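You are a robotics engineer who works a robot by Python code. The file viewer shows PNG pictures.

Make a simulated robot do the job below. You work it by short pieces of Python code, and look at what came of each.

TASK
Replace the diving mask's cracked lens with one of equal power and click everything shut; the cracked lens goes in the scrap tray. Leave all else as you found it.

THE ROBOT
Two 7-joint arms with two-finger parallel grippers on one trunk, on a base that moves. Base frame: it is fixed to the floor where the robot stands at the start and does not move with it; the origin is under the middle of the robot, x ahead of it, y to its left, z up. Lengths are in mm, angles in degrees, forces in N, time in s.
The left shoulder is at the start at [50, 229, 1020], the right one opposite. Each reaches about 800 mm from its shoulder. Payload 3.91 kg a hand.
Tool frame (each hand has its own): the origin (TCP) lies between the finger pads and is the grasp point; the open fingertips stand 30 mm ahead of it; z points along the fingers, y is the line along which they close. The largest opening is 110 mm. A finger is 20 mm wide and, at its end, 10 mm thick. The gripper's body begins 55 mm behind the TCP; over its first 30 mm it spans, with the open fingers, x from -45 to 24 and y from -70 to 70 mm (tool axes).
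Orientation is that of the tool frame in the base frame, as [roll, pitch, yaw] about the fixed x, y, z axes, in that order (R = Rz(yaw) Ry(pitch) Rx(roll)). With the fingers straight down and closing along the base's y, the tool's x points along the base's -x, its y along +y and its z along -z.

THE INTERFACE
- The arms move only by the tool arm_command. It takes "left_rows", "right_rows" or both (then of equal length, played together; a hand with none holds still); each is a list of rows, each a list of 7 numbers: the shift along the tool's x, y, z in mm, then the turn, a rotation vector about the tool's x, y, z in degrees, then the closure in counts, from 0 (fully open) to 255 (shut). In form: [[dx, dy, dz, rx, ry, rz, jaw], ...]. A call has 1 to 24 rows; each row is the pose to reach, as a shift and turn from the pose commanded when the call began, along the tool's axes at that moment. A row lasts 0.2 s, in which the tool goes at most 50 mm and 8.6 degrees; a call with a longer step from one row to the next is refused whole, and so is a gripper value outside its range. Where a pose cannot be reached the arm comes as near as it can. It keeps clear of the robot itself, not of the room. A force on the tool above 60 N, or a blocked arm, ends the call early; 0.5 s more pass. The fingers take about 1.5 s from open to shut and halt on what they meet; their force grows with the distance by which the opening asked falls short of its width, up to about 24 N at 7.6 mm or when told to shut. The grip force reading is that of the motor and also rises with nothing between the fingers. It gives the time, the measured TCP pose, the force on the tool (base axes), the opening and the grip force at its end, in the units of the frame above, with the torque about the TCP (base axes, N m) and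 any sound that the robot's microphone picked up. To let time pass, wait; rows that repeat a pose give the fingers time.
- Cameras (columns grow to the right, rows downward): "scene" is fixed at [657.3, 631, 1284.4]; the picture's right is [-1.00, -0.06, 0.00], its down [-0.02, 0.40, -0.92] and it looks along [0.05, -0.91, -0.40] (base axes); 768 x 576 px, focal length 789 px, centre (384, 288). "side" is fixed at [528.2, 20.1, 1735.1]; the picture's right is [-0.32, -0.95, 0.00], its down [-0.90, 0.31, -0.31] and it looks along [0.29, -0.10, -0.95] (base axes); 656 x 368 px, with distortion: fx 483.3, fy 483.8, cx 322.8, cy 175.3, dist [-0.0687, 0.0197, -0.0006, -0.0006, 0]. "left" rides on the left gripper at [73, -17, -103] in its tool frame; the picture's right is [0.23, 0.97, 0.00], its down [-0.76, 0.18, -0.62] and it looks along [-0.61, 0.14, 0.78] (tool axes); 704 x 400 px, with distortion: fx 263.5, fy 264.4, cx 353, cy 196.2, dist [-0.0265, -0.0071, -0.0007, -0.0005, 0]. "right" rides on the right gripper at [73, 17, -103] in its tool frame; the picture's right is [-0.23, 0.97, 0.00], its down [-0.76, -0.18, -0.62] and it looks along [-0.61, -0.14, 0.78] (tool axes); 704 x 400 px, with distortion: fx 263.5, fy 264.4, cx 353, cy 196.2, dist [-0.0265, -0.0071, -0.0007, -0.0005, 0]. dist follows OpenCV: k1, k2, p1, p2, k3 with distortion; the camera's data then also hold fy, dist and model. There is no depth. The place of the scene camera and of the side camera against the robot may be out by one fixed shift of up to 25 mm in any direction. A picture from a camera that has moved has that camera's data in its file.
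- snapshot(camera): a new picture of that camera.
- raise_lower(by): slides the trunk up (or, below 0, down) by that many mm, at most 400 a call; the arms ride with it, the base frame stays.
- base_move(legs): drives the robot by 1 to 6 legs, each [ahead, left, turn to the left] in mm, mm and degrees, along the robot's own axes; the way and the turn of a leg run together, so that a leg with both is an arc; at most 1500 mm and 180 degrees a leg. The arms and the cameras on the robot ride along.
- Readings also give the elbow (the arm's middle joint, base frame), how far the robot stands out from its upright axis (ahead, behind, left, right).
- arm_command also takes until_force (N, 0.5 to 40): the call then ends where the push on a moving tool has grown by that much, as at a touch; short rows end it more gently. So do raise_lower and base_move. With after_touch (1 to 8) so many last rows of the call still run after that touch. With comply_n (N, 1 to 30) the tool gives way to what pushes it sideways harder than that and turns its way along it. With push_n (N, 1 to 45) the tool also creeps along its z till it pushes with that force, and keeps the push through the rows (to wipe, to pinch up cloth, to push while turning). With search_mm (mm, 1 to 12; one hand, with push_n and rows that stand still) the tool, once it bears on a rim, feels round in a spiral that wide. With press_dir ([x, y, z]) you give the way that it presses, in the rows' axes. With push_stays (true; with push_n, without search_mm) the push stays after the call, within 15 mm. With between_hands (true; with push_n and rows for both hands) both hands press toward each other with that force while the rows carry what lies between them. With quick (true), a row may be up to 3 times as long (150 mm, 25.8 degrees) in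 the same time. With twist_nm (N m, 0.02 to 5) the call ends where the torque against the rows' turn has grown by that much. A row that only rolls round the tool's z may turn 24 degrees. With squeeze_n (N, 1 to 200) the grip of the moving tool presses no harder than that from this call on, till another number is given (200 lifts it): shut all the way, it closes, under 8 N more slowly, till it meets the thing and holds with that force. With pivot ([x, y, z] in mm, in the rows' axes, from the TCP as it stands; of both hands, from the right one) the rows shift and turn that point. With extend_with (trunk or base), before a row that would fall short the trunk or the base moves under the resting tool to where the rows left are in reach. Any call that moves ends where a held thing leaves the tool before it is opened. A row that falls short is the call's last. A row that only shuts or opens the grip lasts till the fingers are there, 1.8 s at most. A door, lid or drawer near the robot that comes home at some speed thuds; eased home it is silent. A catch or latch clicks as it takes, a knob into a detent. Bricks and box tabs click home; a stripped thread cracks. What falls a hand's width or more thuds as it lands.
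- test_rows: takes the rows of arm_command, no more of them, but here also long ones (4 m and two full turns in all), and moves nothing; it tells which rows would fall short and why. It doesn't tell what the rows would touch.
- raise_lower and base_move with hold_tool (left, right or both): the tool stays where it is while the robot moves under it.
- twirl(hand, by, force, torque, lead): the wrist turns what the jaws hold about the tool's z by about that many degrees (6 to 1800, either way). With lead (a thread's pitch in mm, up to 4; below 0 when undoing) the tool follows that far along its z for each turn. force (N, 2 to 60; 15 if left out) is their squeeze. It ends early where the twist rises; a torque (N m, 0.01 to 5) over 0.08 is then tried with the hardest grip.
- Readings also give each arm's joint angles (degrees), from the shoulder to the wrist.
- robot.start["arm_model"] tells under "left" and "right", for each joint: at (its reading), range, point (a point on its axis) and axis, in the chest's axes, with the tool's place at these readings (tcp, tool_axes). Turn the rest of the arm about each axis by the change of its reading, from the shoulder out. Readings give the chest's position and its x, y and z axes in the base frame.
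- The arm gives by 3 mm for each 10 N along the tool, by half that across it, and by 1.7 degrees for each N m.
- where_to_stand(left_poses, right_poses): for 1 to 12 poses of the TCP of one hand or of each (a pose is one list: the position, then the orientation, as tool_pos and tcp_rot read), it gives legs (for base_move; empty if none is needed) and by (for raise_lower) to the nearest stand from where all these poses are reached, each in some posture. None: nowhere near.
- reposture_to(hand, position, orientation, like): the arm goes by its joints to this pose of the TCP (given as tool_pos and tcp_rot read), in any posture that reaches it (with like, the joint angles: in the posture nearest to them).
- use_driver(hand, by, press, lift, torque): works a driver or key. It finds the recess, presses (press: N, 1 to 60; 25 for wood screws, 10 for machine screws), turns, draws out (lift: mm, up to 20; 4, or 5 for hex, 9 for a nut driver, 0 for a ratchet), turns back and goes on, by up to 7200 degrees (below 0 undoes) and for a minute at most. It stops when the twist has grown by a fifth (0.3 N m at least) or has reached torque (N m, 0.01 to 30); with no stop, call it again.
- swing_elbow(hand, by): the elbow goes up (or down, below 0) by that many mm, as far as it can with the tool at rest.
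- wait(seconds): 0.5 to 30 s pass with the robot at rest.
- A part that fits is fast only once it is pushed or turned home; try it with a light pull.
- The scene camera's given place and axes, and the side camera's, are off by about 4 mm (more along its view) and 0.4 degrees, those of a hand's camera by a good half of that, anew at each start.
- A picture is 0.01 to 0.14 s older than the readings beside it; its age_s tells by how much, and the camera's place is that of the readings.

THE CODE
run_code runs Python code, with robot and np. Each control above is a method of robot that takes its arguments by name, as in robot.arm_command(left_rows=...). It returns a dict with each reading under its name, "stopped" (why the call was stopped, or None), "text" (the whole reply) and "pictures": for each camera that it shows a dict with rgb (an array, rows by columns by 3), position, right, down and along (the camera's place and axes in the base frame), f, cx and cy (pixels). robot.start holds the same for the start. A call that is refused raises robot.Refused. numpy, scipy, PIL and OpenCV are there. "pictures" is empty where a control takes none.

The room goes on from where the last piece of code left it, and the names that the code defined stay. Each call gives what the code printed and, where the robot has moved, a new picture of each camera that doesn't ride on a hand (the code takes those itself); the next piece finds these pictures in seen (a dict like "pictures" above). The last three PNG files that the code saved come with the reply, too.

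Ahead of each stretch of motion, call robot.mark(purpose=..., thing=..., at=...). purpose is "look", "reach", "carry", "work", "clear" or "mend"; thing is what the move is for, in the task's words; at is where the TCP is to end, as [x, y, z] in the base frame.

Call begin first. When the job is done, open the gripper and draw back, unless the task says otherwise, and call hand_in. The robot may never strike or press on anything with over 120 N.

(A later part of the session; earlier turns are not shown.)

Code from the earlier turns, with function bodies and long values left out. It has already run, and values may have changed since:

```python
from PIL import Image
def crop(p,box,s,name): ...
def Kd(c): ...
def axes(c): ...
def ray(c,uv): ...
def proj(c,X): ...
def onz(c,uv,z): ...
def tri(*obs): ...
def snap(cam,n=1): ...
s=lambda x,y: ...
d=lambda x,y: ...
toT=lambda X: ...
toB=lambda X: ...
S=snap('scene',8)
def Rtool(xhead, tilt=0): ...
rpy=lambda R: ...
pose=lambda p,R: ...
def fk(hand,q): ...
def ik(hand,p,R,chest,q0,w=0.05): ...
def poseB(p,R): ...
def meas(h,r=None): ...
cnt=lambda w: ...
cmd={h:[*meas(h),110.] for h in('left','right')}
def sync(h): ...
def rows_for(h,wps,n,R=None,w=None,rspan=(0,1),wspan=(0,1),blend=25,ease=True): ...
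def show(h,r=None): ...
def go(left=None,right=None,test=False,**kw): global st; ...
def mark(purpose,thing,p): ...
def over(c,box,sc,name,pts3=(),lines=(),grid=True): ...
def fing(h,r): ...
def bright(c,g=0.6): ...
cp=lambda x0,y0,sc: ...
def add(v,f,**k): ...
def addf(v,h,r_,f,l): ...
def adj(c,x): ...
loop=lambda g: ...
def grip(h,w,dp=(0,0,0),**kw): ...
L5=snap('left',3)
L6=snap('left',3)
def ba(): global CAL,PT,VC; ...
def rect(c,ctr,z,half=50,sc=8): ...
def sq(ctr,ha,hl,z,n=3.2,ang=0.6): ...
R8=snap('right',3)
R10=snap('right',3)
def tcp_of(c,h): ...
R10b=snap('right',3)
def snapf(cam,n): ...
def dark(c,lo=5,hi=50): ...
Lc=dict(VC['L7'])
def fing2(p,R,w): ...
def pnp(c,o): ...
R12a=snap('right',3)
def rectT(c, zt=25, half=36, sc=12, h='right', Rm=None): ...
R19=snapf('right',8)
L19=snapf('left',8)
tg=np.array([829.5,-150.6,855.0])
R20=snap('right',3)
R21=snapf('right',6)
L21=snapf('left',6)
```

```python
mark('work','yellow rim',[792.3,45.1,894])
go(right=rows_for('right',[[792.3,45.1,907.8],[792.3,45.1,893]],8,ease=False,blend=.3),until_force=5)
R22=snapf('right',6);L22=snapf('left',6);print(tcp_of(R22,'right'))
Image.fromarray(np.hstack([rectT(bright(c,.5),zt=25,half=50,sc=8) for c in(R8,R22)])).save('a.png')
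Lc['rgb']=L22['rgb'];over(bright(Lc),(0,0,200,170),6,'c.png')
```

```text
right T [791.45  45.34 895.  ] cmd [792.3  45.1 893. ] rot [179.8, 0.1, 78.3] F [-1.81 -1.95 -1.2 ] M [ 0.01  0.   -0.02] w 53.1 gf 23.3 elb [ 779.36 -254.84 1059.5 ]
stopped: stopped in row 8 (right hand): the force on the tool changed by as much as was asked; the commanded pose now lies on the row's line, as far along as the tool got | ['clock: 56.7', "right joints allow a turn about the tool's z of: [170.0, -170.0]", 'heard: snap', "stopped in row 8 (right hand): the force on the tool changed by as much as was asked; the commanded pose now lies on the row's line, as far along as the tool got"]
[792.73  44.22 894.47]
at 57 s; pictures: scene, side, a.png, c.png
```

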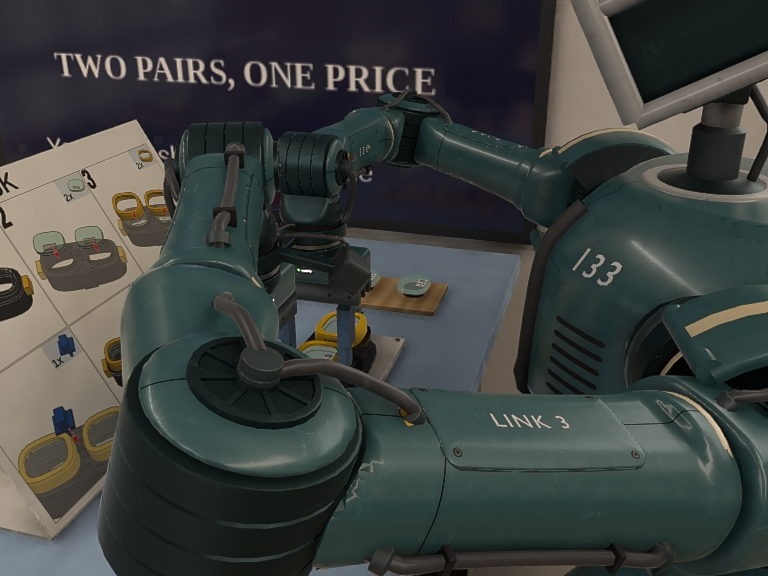

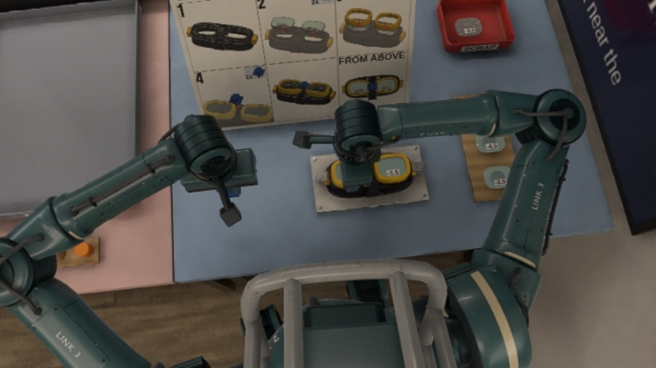

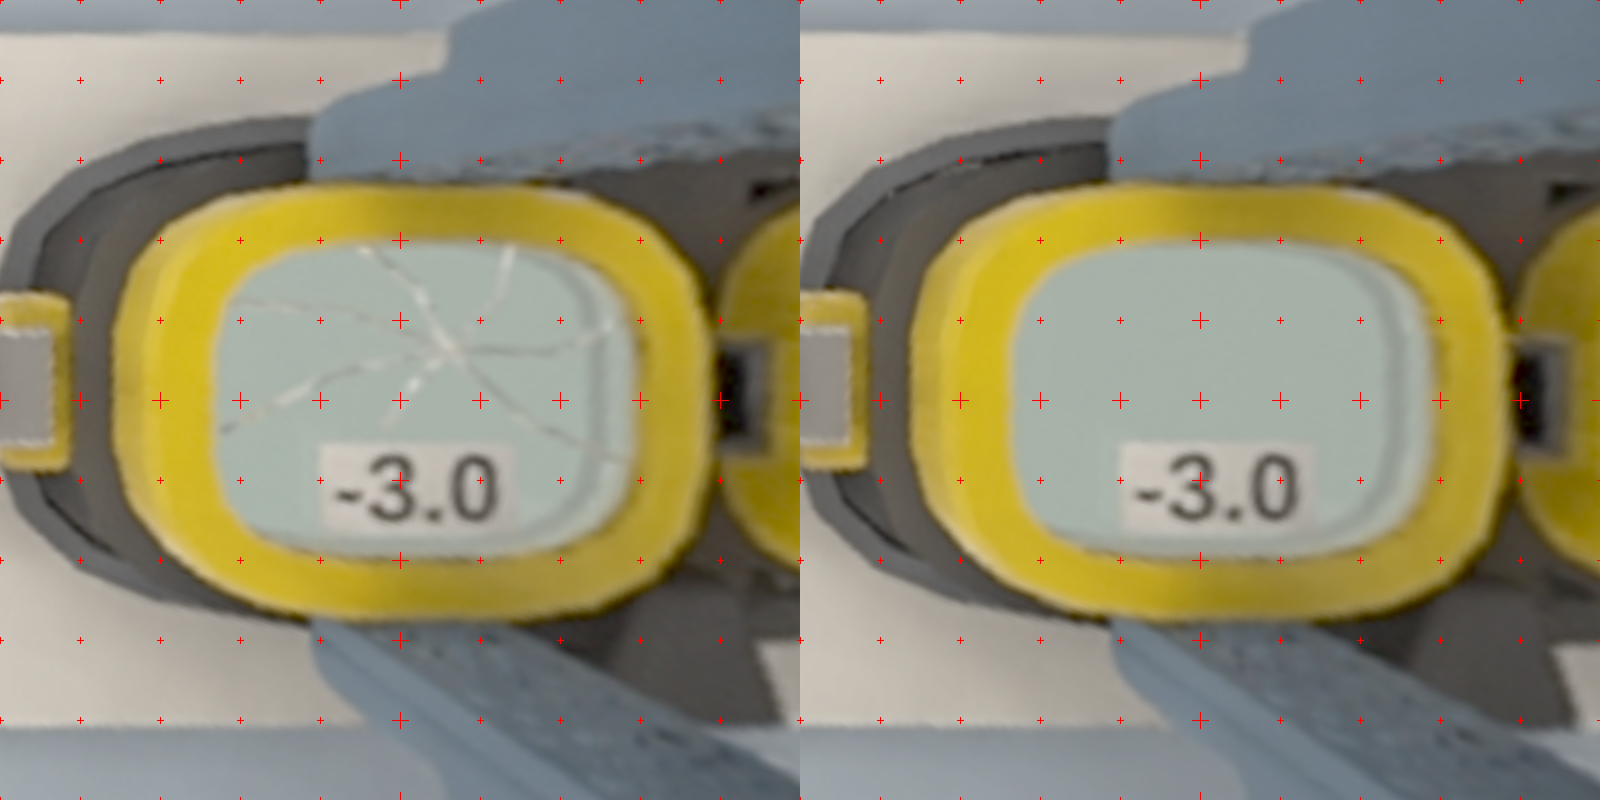

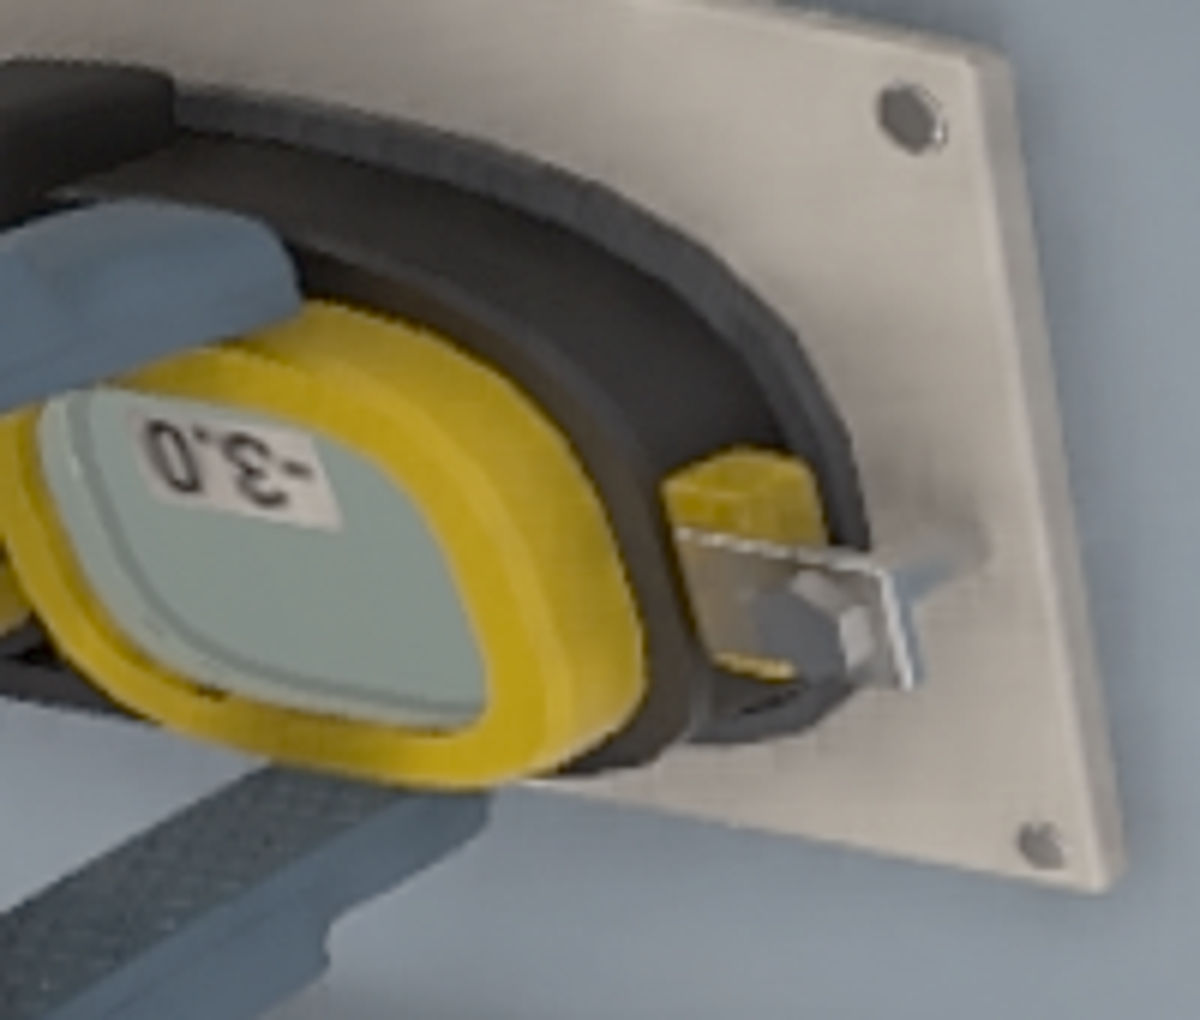

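```python
cmd['right'][0]=toB([792.3,45.1,895.3])
m=rows_for('right',[[792.3,45.1,896.0]],2,ease=False);m[0].extend([m[0][-1]]*2)
go(right=m)
```

```text
right T [791.45  45.34 895.  ] cmd [792.3  45.1 896. ] rot [179.8, 0.1, 78.3] F [-0.21 -2.2  -4.7 ] M [-0.02 -0.02 -0.03] w 53.1 gf 23.9 elb [ 776.99 -254.77 1059.5 ]
stopped: None | ['clock: 57.6', "right joints allow a turn about the tool's z of: [170.0, -170.0]"]
at 58 s; pictures: scene, side
```

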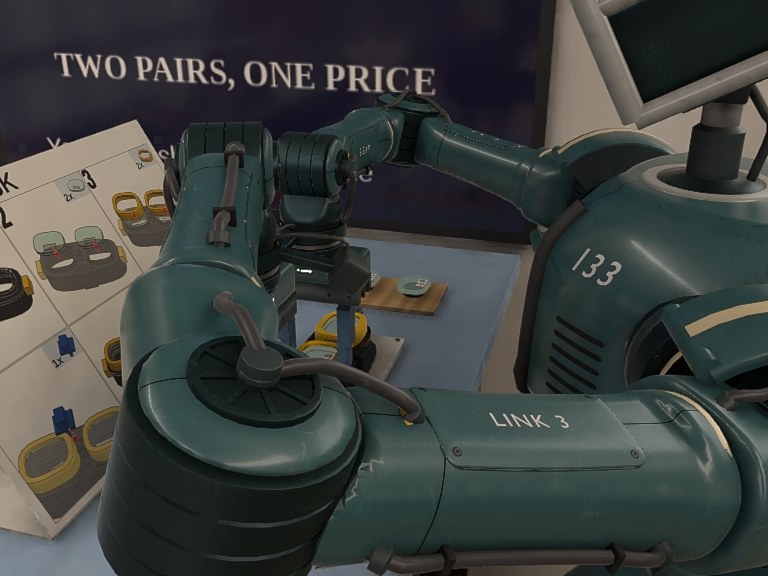

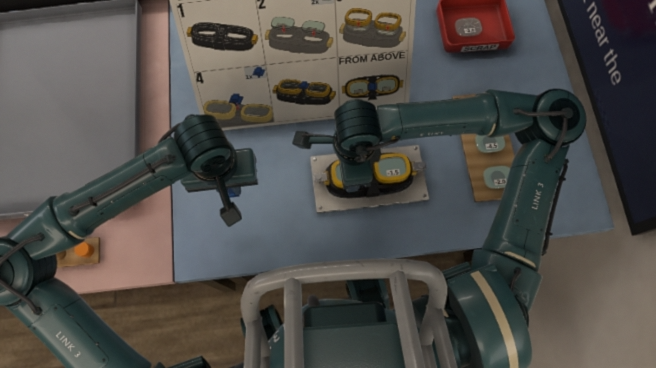

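```python
mark('clear','yellow rim',[850,-215,965])
grip('right',66)
rm=rows_for('right',[[792.3,45.1,945],[850,-215,965]],11,None,110,wspan=(.25,.9));rm[0].extend([rm[0][-1]]*3)
lm=rows_for('left',[[793.5,4.7,948],[793.5,4.7,922]],11);lm=([[0,0,0,0,0,0,255]]*3+lm[0],lm[1])
mark('carry',"mask's blue clip",[793.5,4.7,909])
go(lm,rm)
L23=snapf('left',6);print(tcp_of(L23,'left'),tcp_of(L5,'left'),tcp_of(L6,'left'))
Image.fromarray(np.hstack([rectT(bright(c,.5),zt=zt,half=50,sc=8,h='left') for c,zt in((L5,37),(L23,49.7))])).save('a.png')
over(bright(L23),(260,70,460,210),6,'b.png')
over(bright(snap('scene',4)),(285,275,375,385),8,'c.png')
```

```text
right T [791.55  45.36 895.1 ] cmd [792.3  45.1 896. ] rot [179.8, 0.0, 78.3] F [0.37 0.19 0.3 ] M [ 0.03 -0.03 -0.02] w 65.9 gf 0.1 elb [ 781.1  -255.26 1056.3 ]
stopped: None | ['clock: 58.6', "right joints allow a turn about the tool's z of: [170.0, -170.0]"]
left T [794.2   3.8 918.9] cmd [793.5   4.7 922. ] rot [179.9, -0.1, 167.9] F [-0.19 -0.97 -0.1 ] M [0.   0.   0.05] w 10.8 gf 24.3 elb [ 698.09  286.38 1097.3 ]
right T [ 850.52 -218.84  965.8 ] cmd [ 850. -215.  965.] rot [-179.9, 0.0, 78.0] F [-0.26  0.25 -0.8 ] M [0.01 0.   0.01] w 109.5 gf 0.0 elb [ 638.36 -392.6  1037.2 ]
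stopped: None | ['clock: 61.8', "left joints allow a turn about the tool's z of: [250.0, -100.0]", "right joints allow a turn about the tool's z of: [220.0, -120.0]"]
[793.33   5.02 919.3 ] [792.8    6.44 908.9 ] [793.95   5.88 939.1 ]
at 62 s; pictures: scene, side, a.png, b.png, c.png
```

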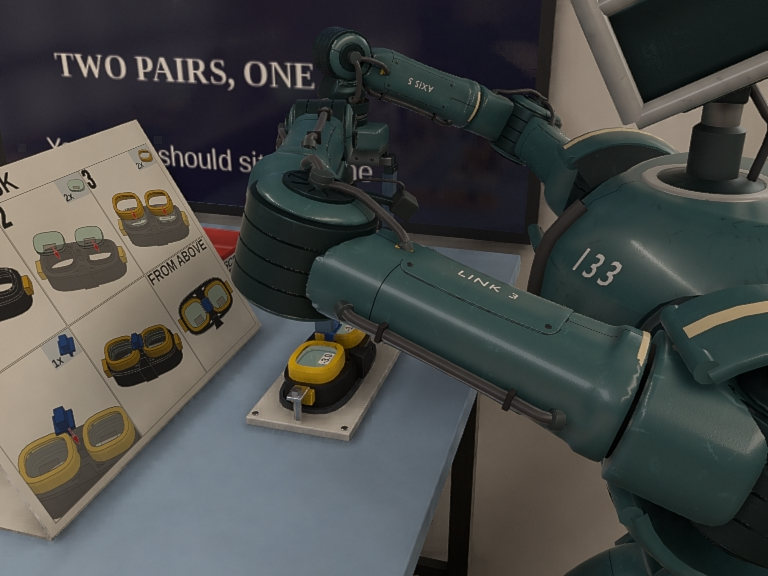

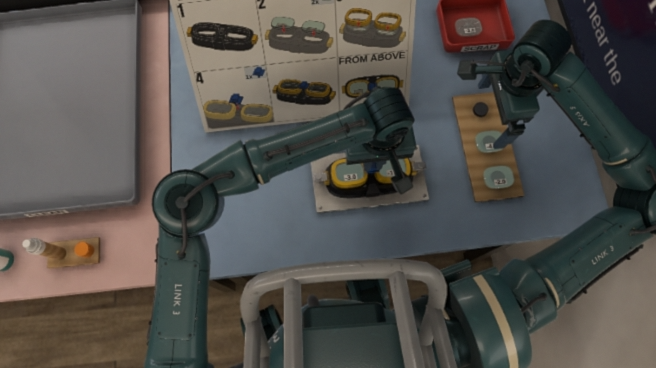

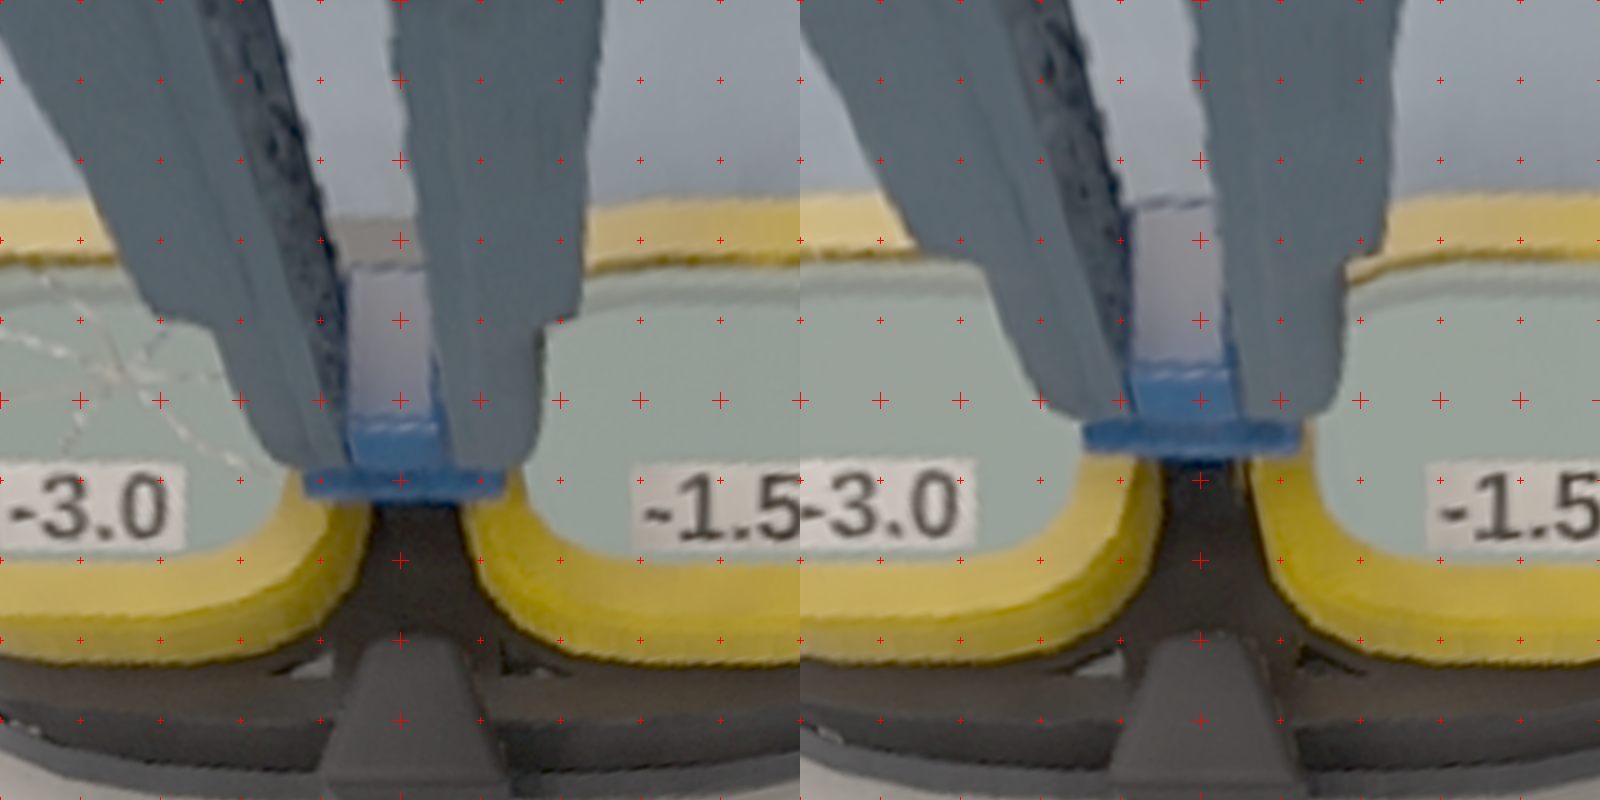

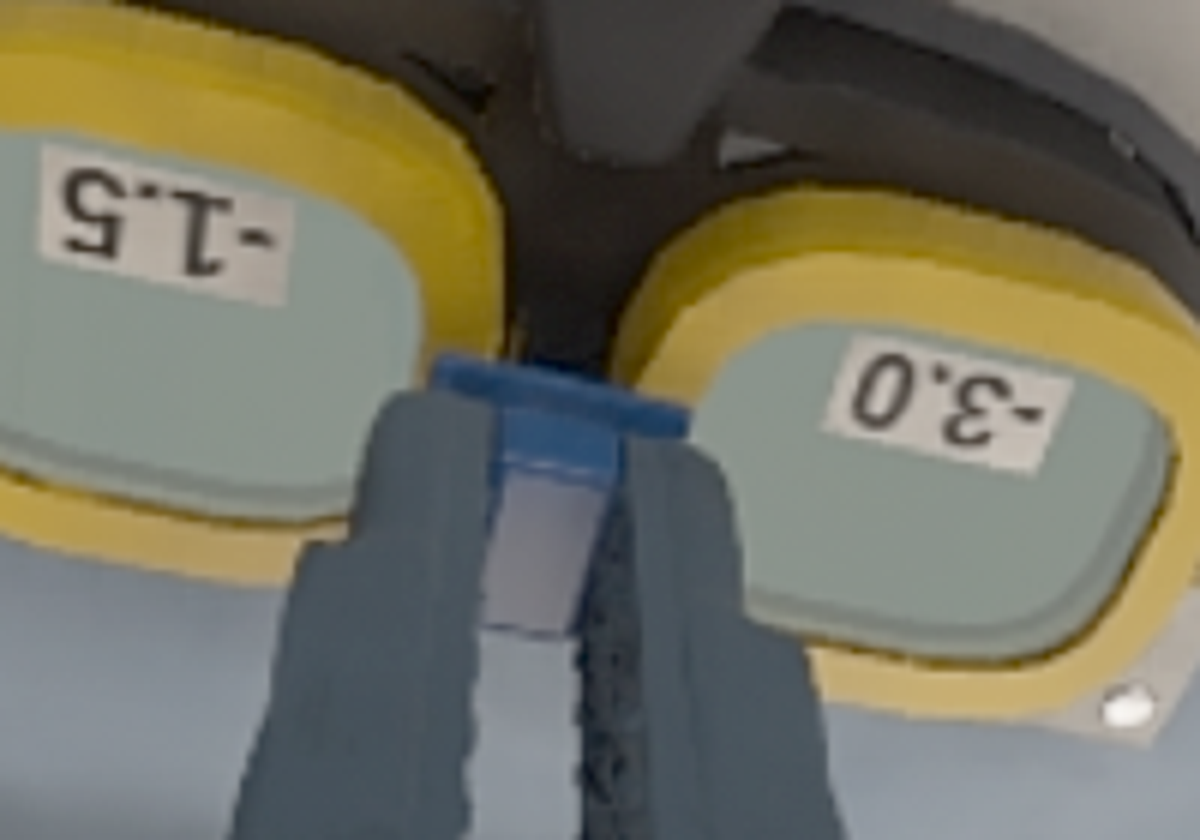

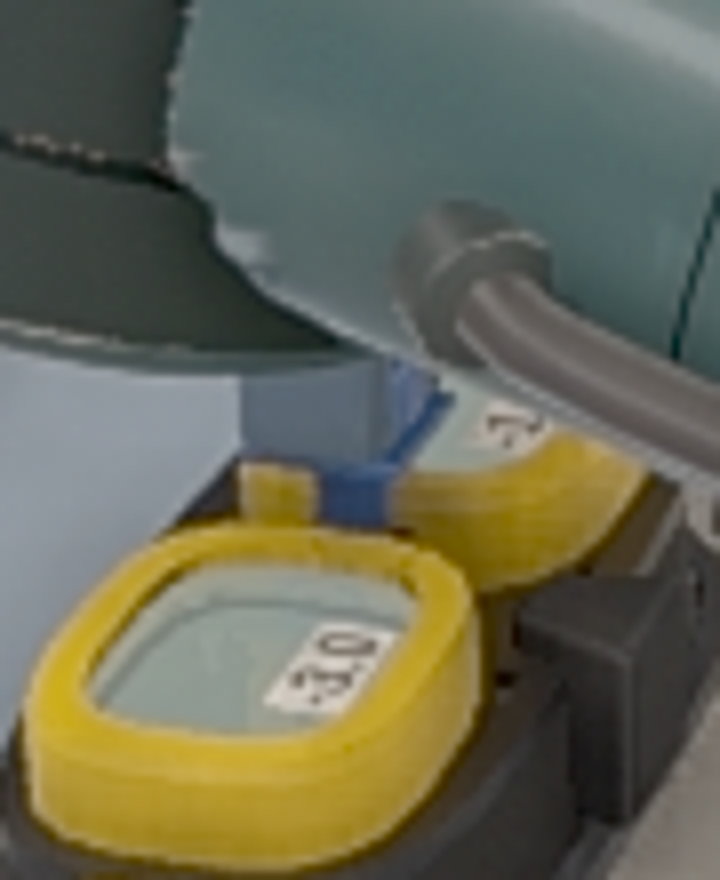

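```python
cmd['left'][0]=toB([793.5,4.7,919.8])
mark('work',"mask's blue clip",[793.4,5.1,908])
go(rows_for('left',[[793.4,5.1,919],[793.4,5.1,906.5]],8,ease=False,blend=.2),until_force=8)
L24=snapf('left',6);print(tcp_of(L24,'left'))
Image.fromarray(np.hstack([rectT(bright(c,.5),zt=zt,half=50,sc=8,h='left') for c,zt in((L5,37),(L24,37))])).save('a.png')
over(bright(snap('scene',4)),(285,275,375,385),8,'c.png')
```

```text
left T [791.99   4.01 908.9 ] cmd [793.4   5.1 906.5] rot [179.8, 0.3, 167.8] F [1.42 0.53 5.7 ] M [ 0.02 -0.1   0.  ] w 10.8 gf 24.2 elb [ 698.75  289.3  1094.1 ]
stopped: None | ['clock: 63.6', "left joints allow a turn about the tool's z of: [250.0, -100.0]", 'heard: snap']
[792.99   4.43 909.24]
at 64 s; pictures: scene, side, a.png, c.png
```

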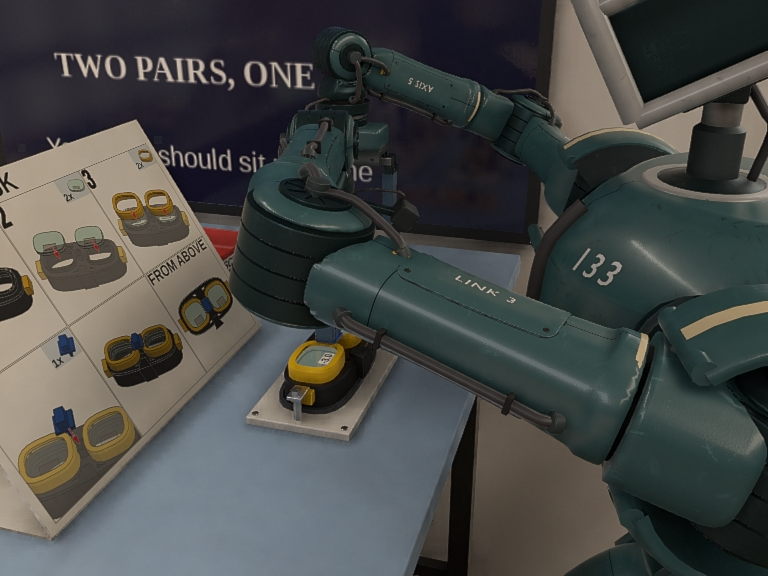

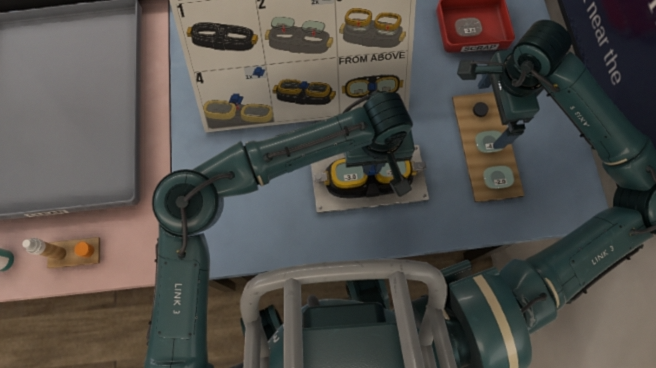

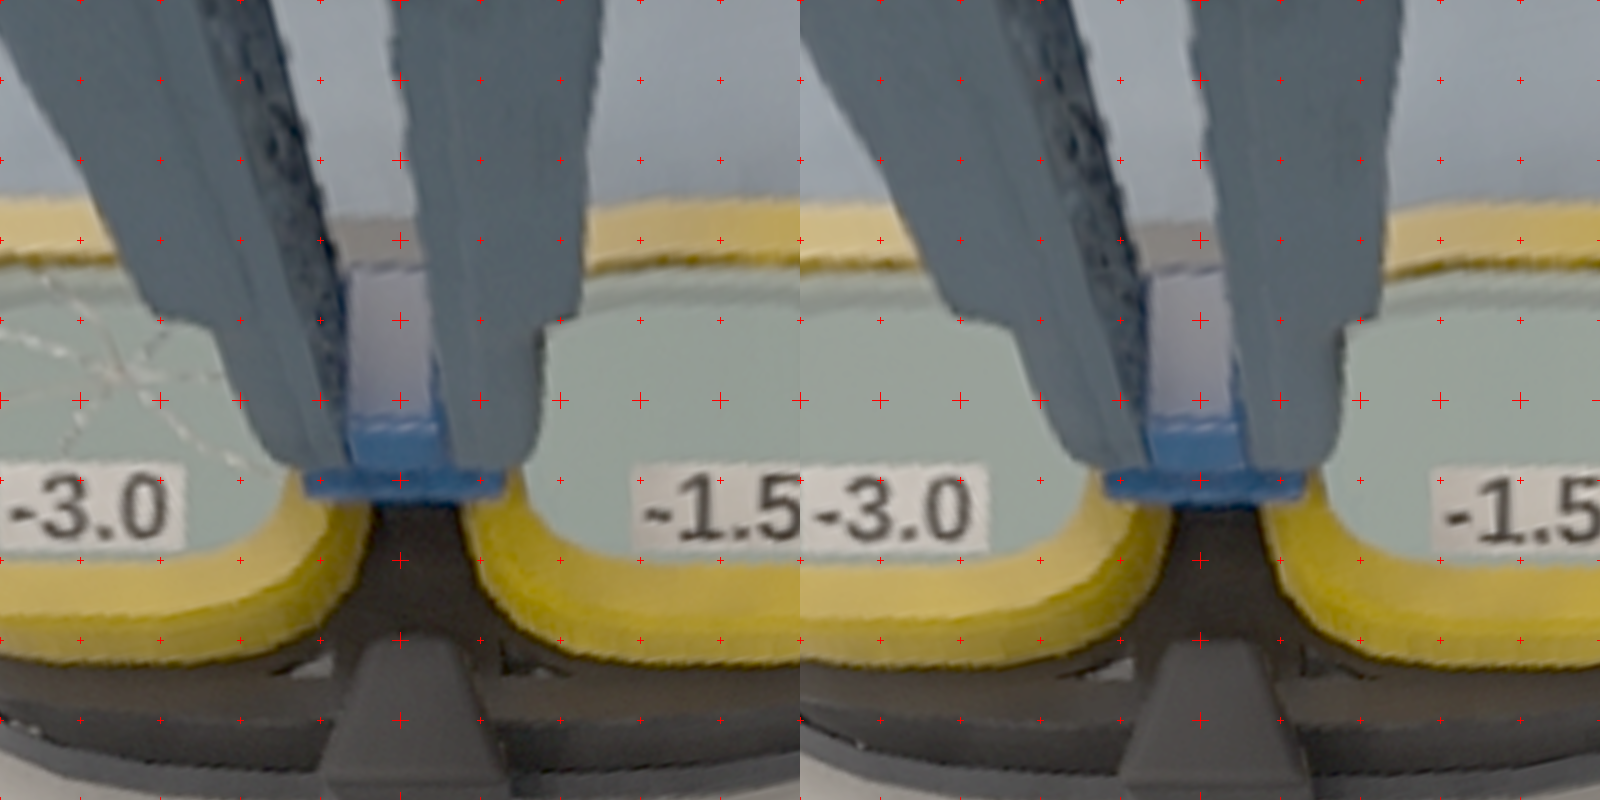

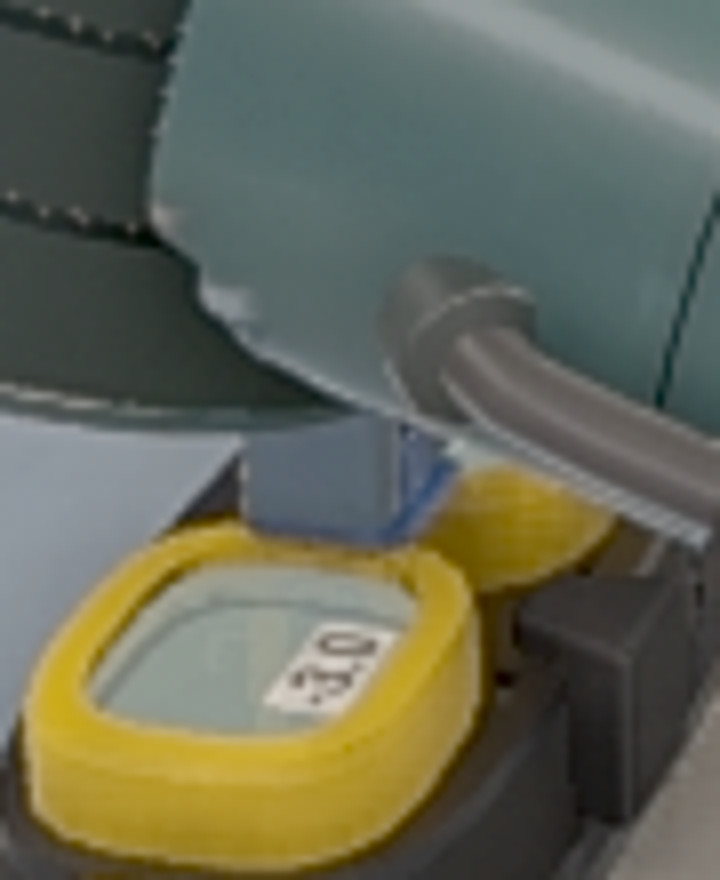

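```python
m=rows_for('left',[[793.4,5.1,908.9]],3,ease=False);m[0].extend([m[0][-1]]*2)
go(m)
```

```text
left T [791.99   4.01 908.9 ] cmd [793.4   5.1 908.9] rot [179.8, 0.3, 167.8] F [-0.45  0.62 -0.4 ] M [-0.02 -0.15 -0.02] w 10.8 gf 23.8 elb [ 703.57  287.53 1094.7 ]
stopped: None | ['clock: 64.7', "left joints allow a turn about the tool's z of: [250.0, -100.0]"]
at 65 s; pictures: scene, side
```

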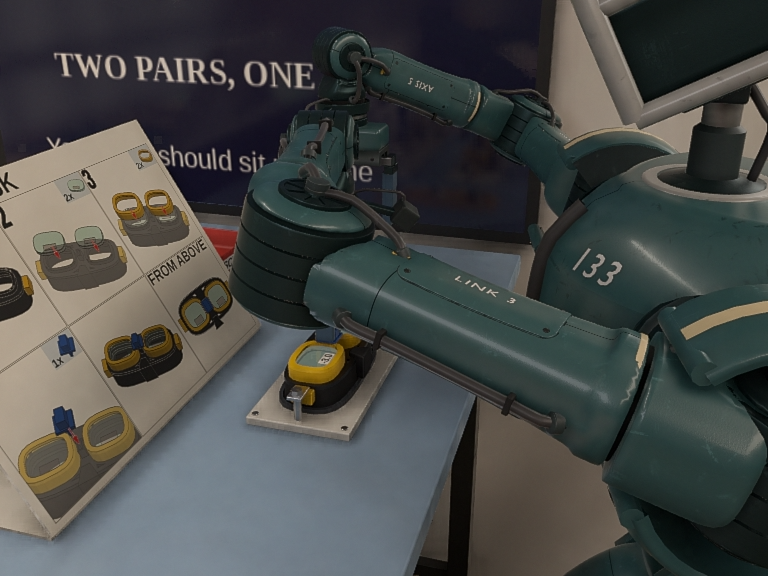

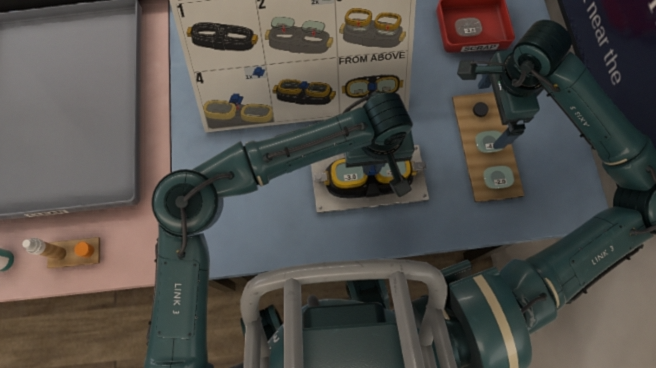

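```python
m=rows_for('left',[[793.4,5.1,910.0]],2,ease=False);m[0].extend([m[0][-1]]*2)
go(m)
```

```text
left T [792.09   4.04 908.9 ] cmd [793.4   5.1 910. ] rot [179.8, 0.2, 167.8] F [-0.06  0.7  -3.4 ] M [-0.02 -0.12  0.01] w 10.8 gf 24.0 elb [ 703.57  287.53 1094.7 ]
stopped: None | ['clock: 65.6', "left joints allow a turn about the tool's z of: [250.0, -100.0]"]
at 66 s; pictures: scene, side
```

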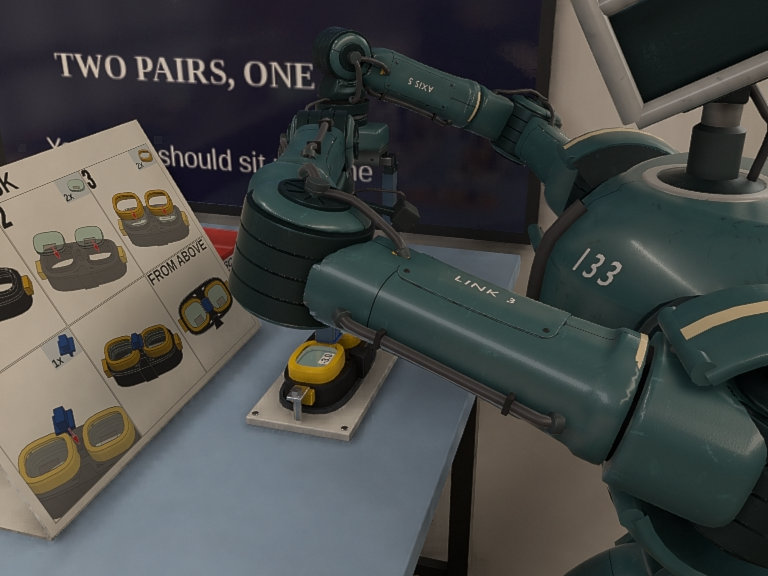

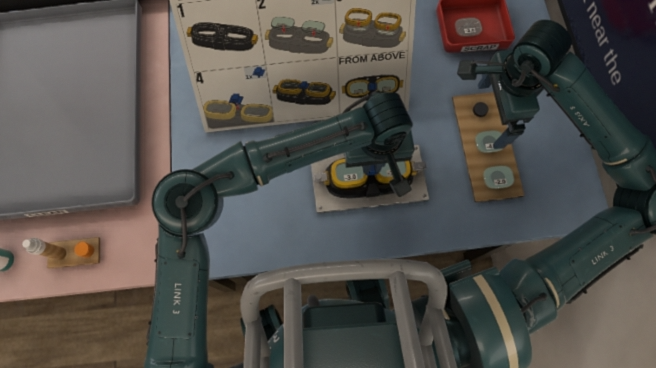

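```python
mark('clear',"mask's blue clip",[780,40,1015])
grip('left',24)
go(rows_for('left',[[793.4,5.1,950],[780,40,1015]],8,None,110,wspan=(.2,1)))
L25=snap('left',4);R25=snap('right',3)
crop(L25,(150,0,550,200),4,'a.png');crop(R25,(0,0,704,400),2,'b.png')
S25=snap('scene',6)
Image.fromarray(np.hstack([np.array(Image.fromarray(bright(c)['rgb']).crop((275,300,385,420)).resize((770,840),Image.BICUBIC)) for c in(S,S25)])).save('c.png')
```

```text
left T [793.18   3.77 910.2 ] cmd [793.4   5.1 910. ] rot [179.9, 0.2, 167.8] F [-0.13 -0.34  0.7 ] M [0.   0.   0.01] w 24.0 gf 0.0 elb [ 699.71  290.03 1097.6 ]
stopped: None | ['clock: 66.6', "left joints allow a turn about the tool's z of: [250.0, -100.0]"]
left T [ 780.3   39.4 1016.7] cmd [ 780.   40. 1015.] rot [179.9, -0.2, 167.8] F [ 0.38 -0.32  0.9 ] M [ 0.01  0.02 -0.01] w 110.0 gf 0.0 elb [ 684.07  317.12 1143.8 ]
stopped: None | ['clock: 68.7', "left joints allow a turn about the tool's z of: [250.0, -120.0]"]
at 69 s; pictures: scene, side, a.png, b.png, c.png
```

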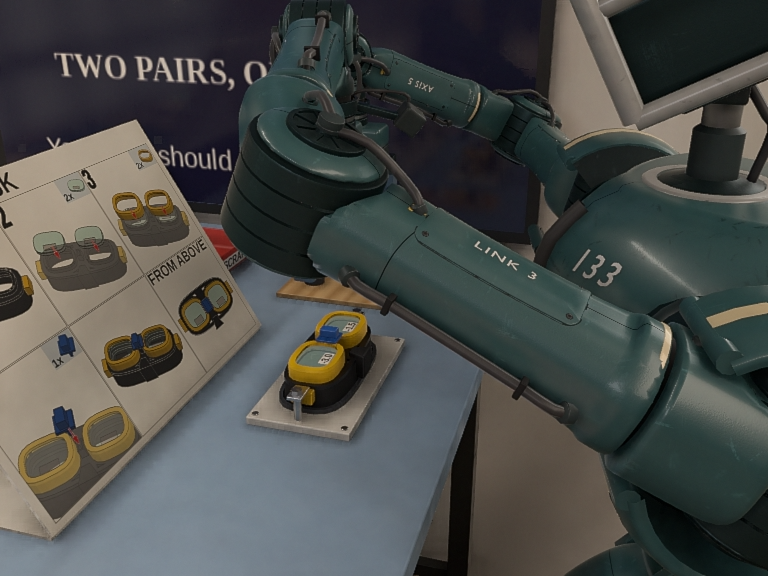

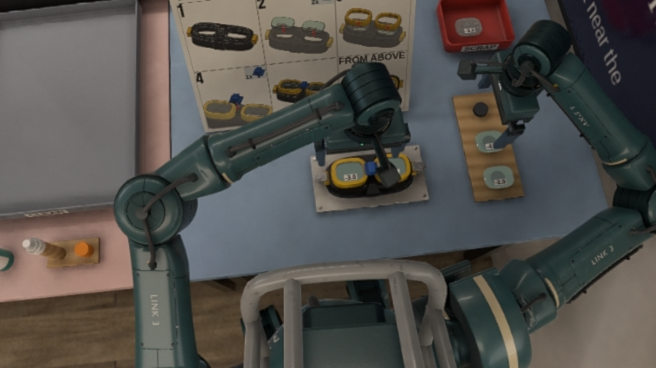

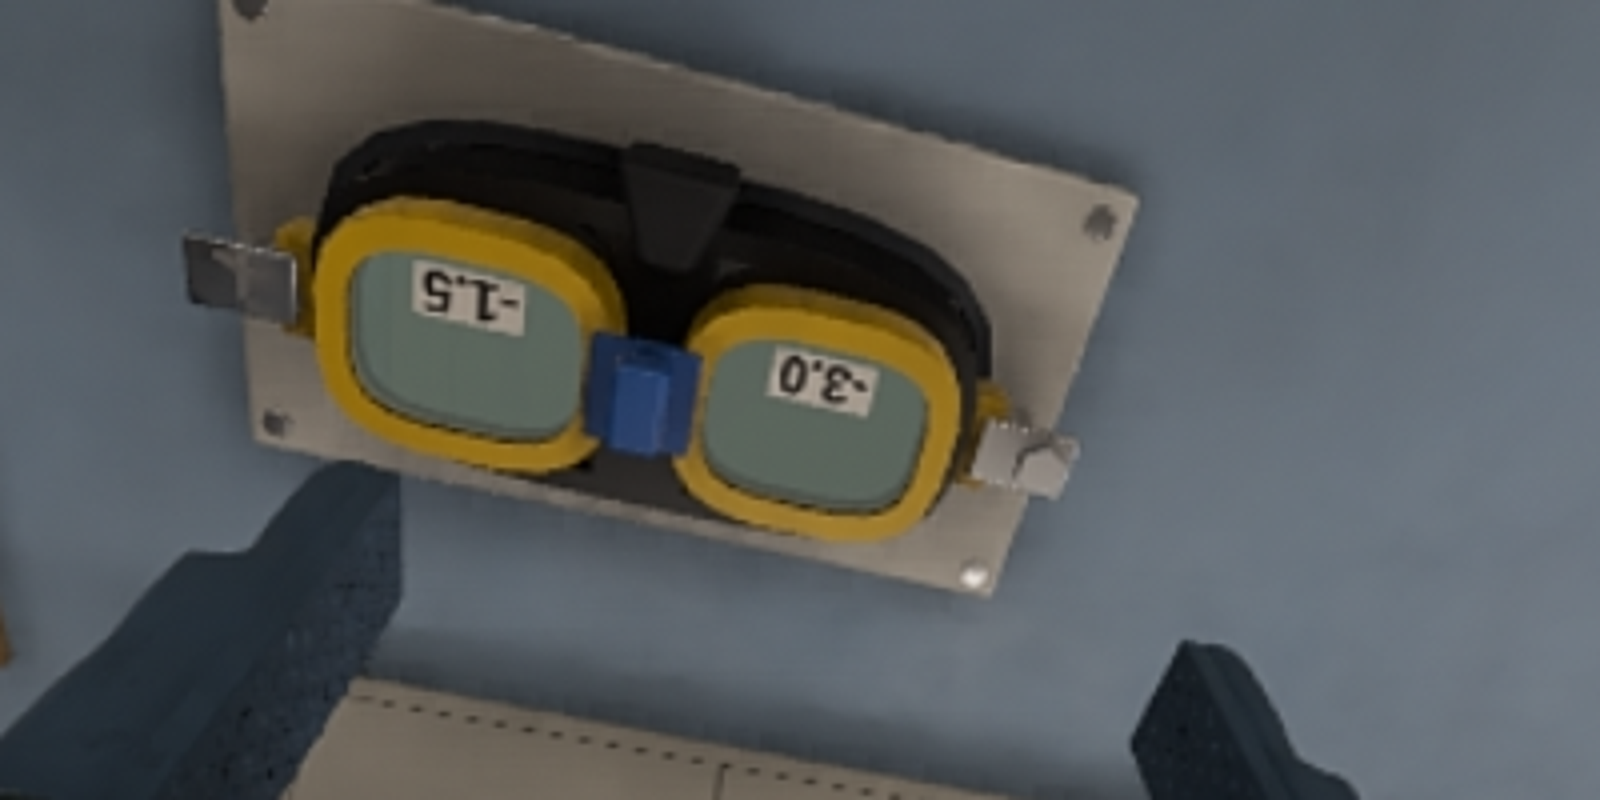

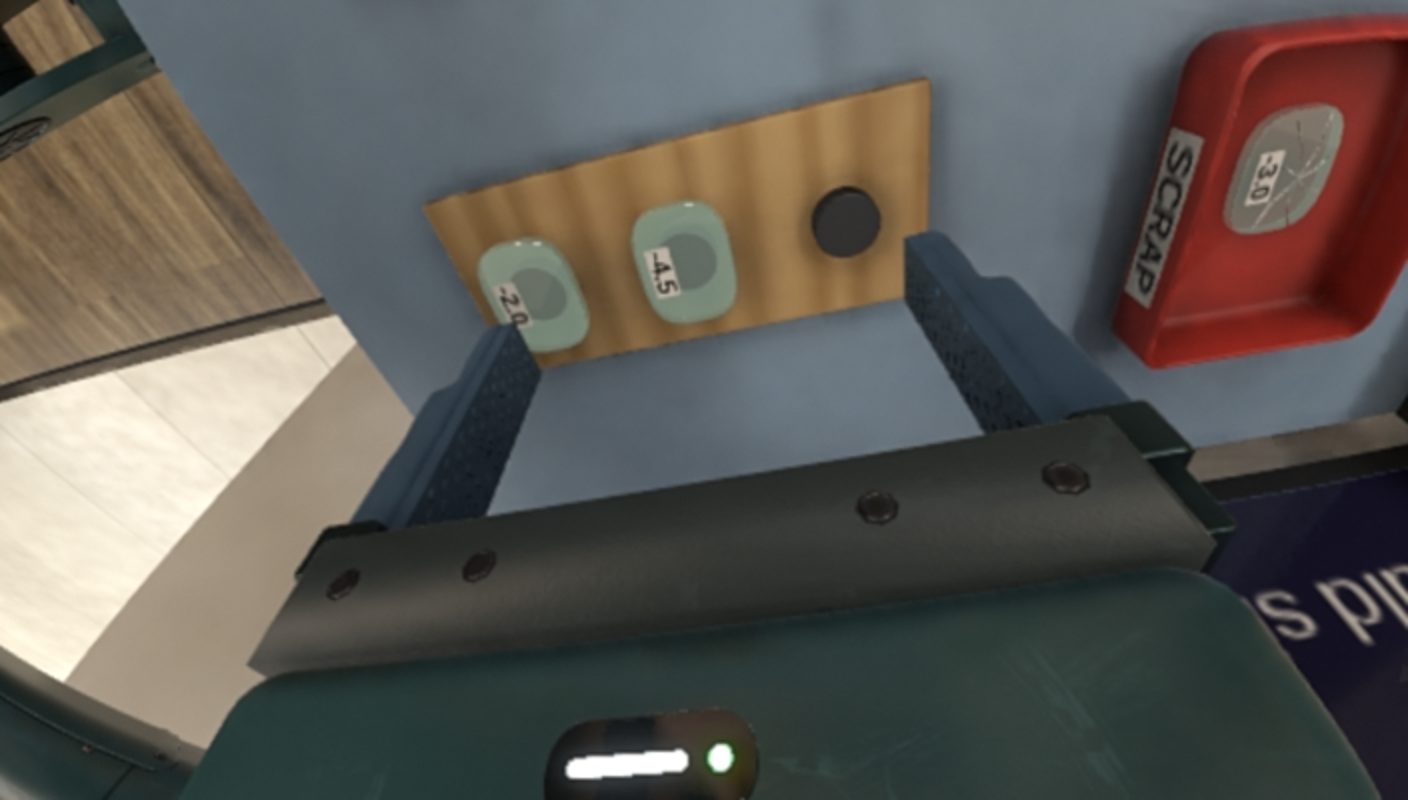

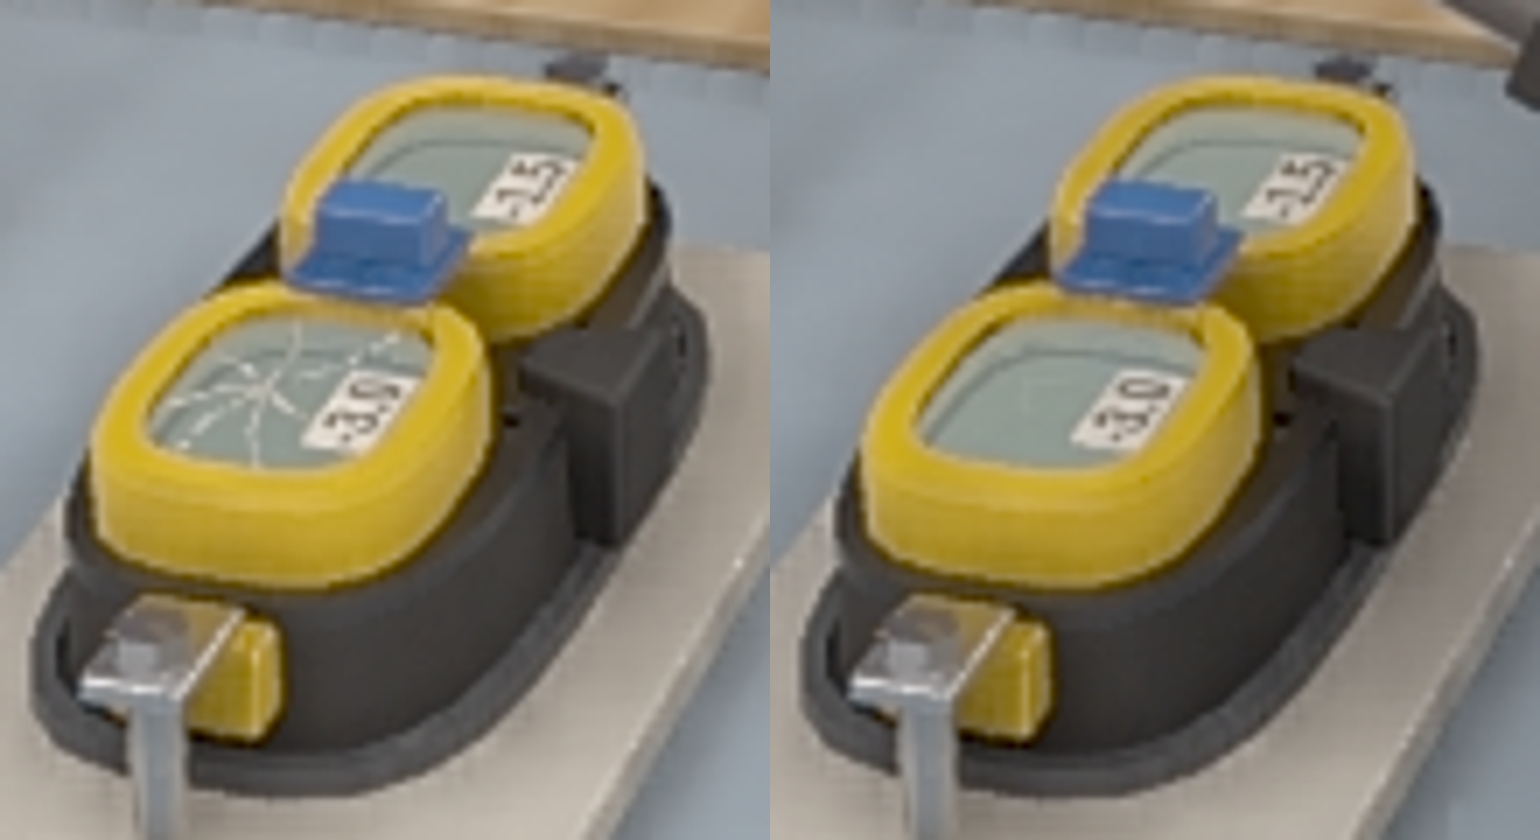

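Request:
hand_in()

```text
Handed in.
```

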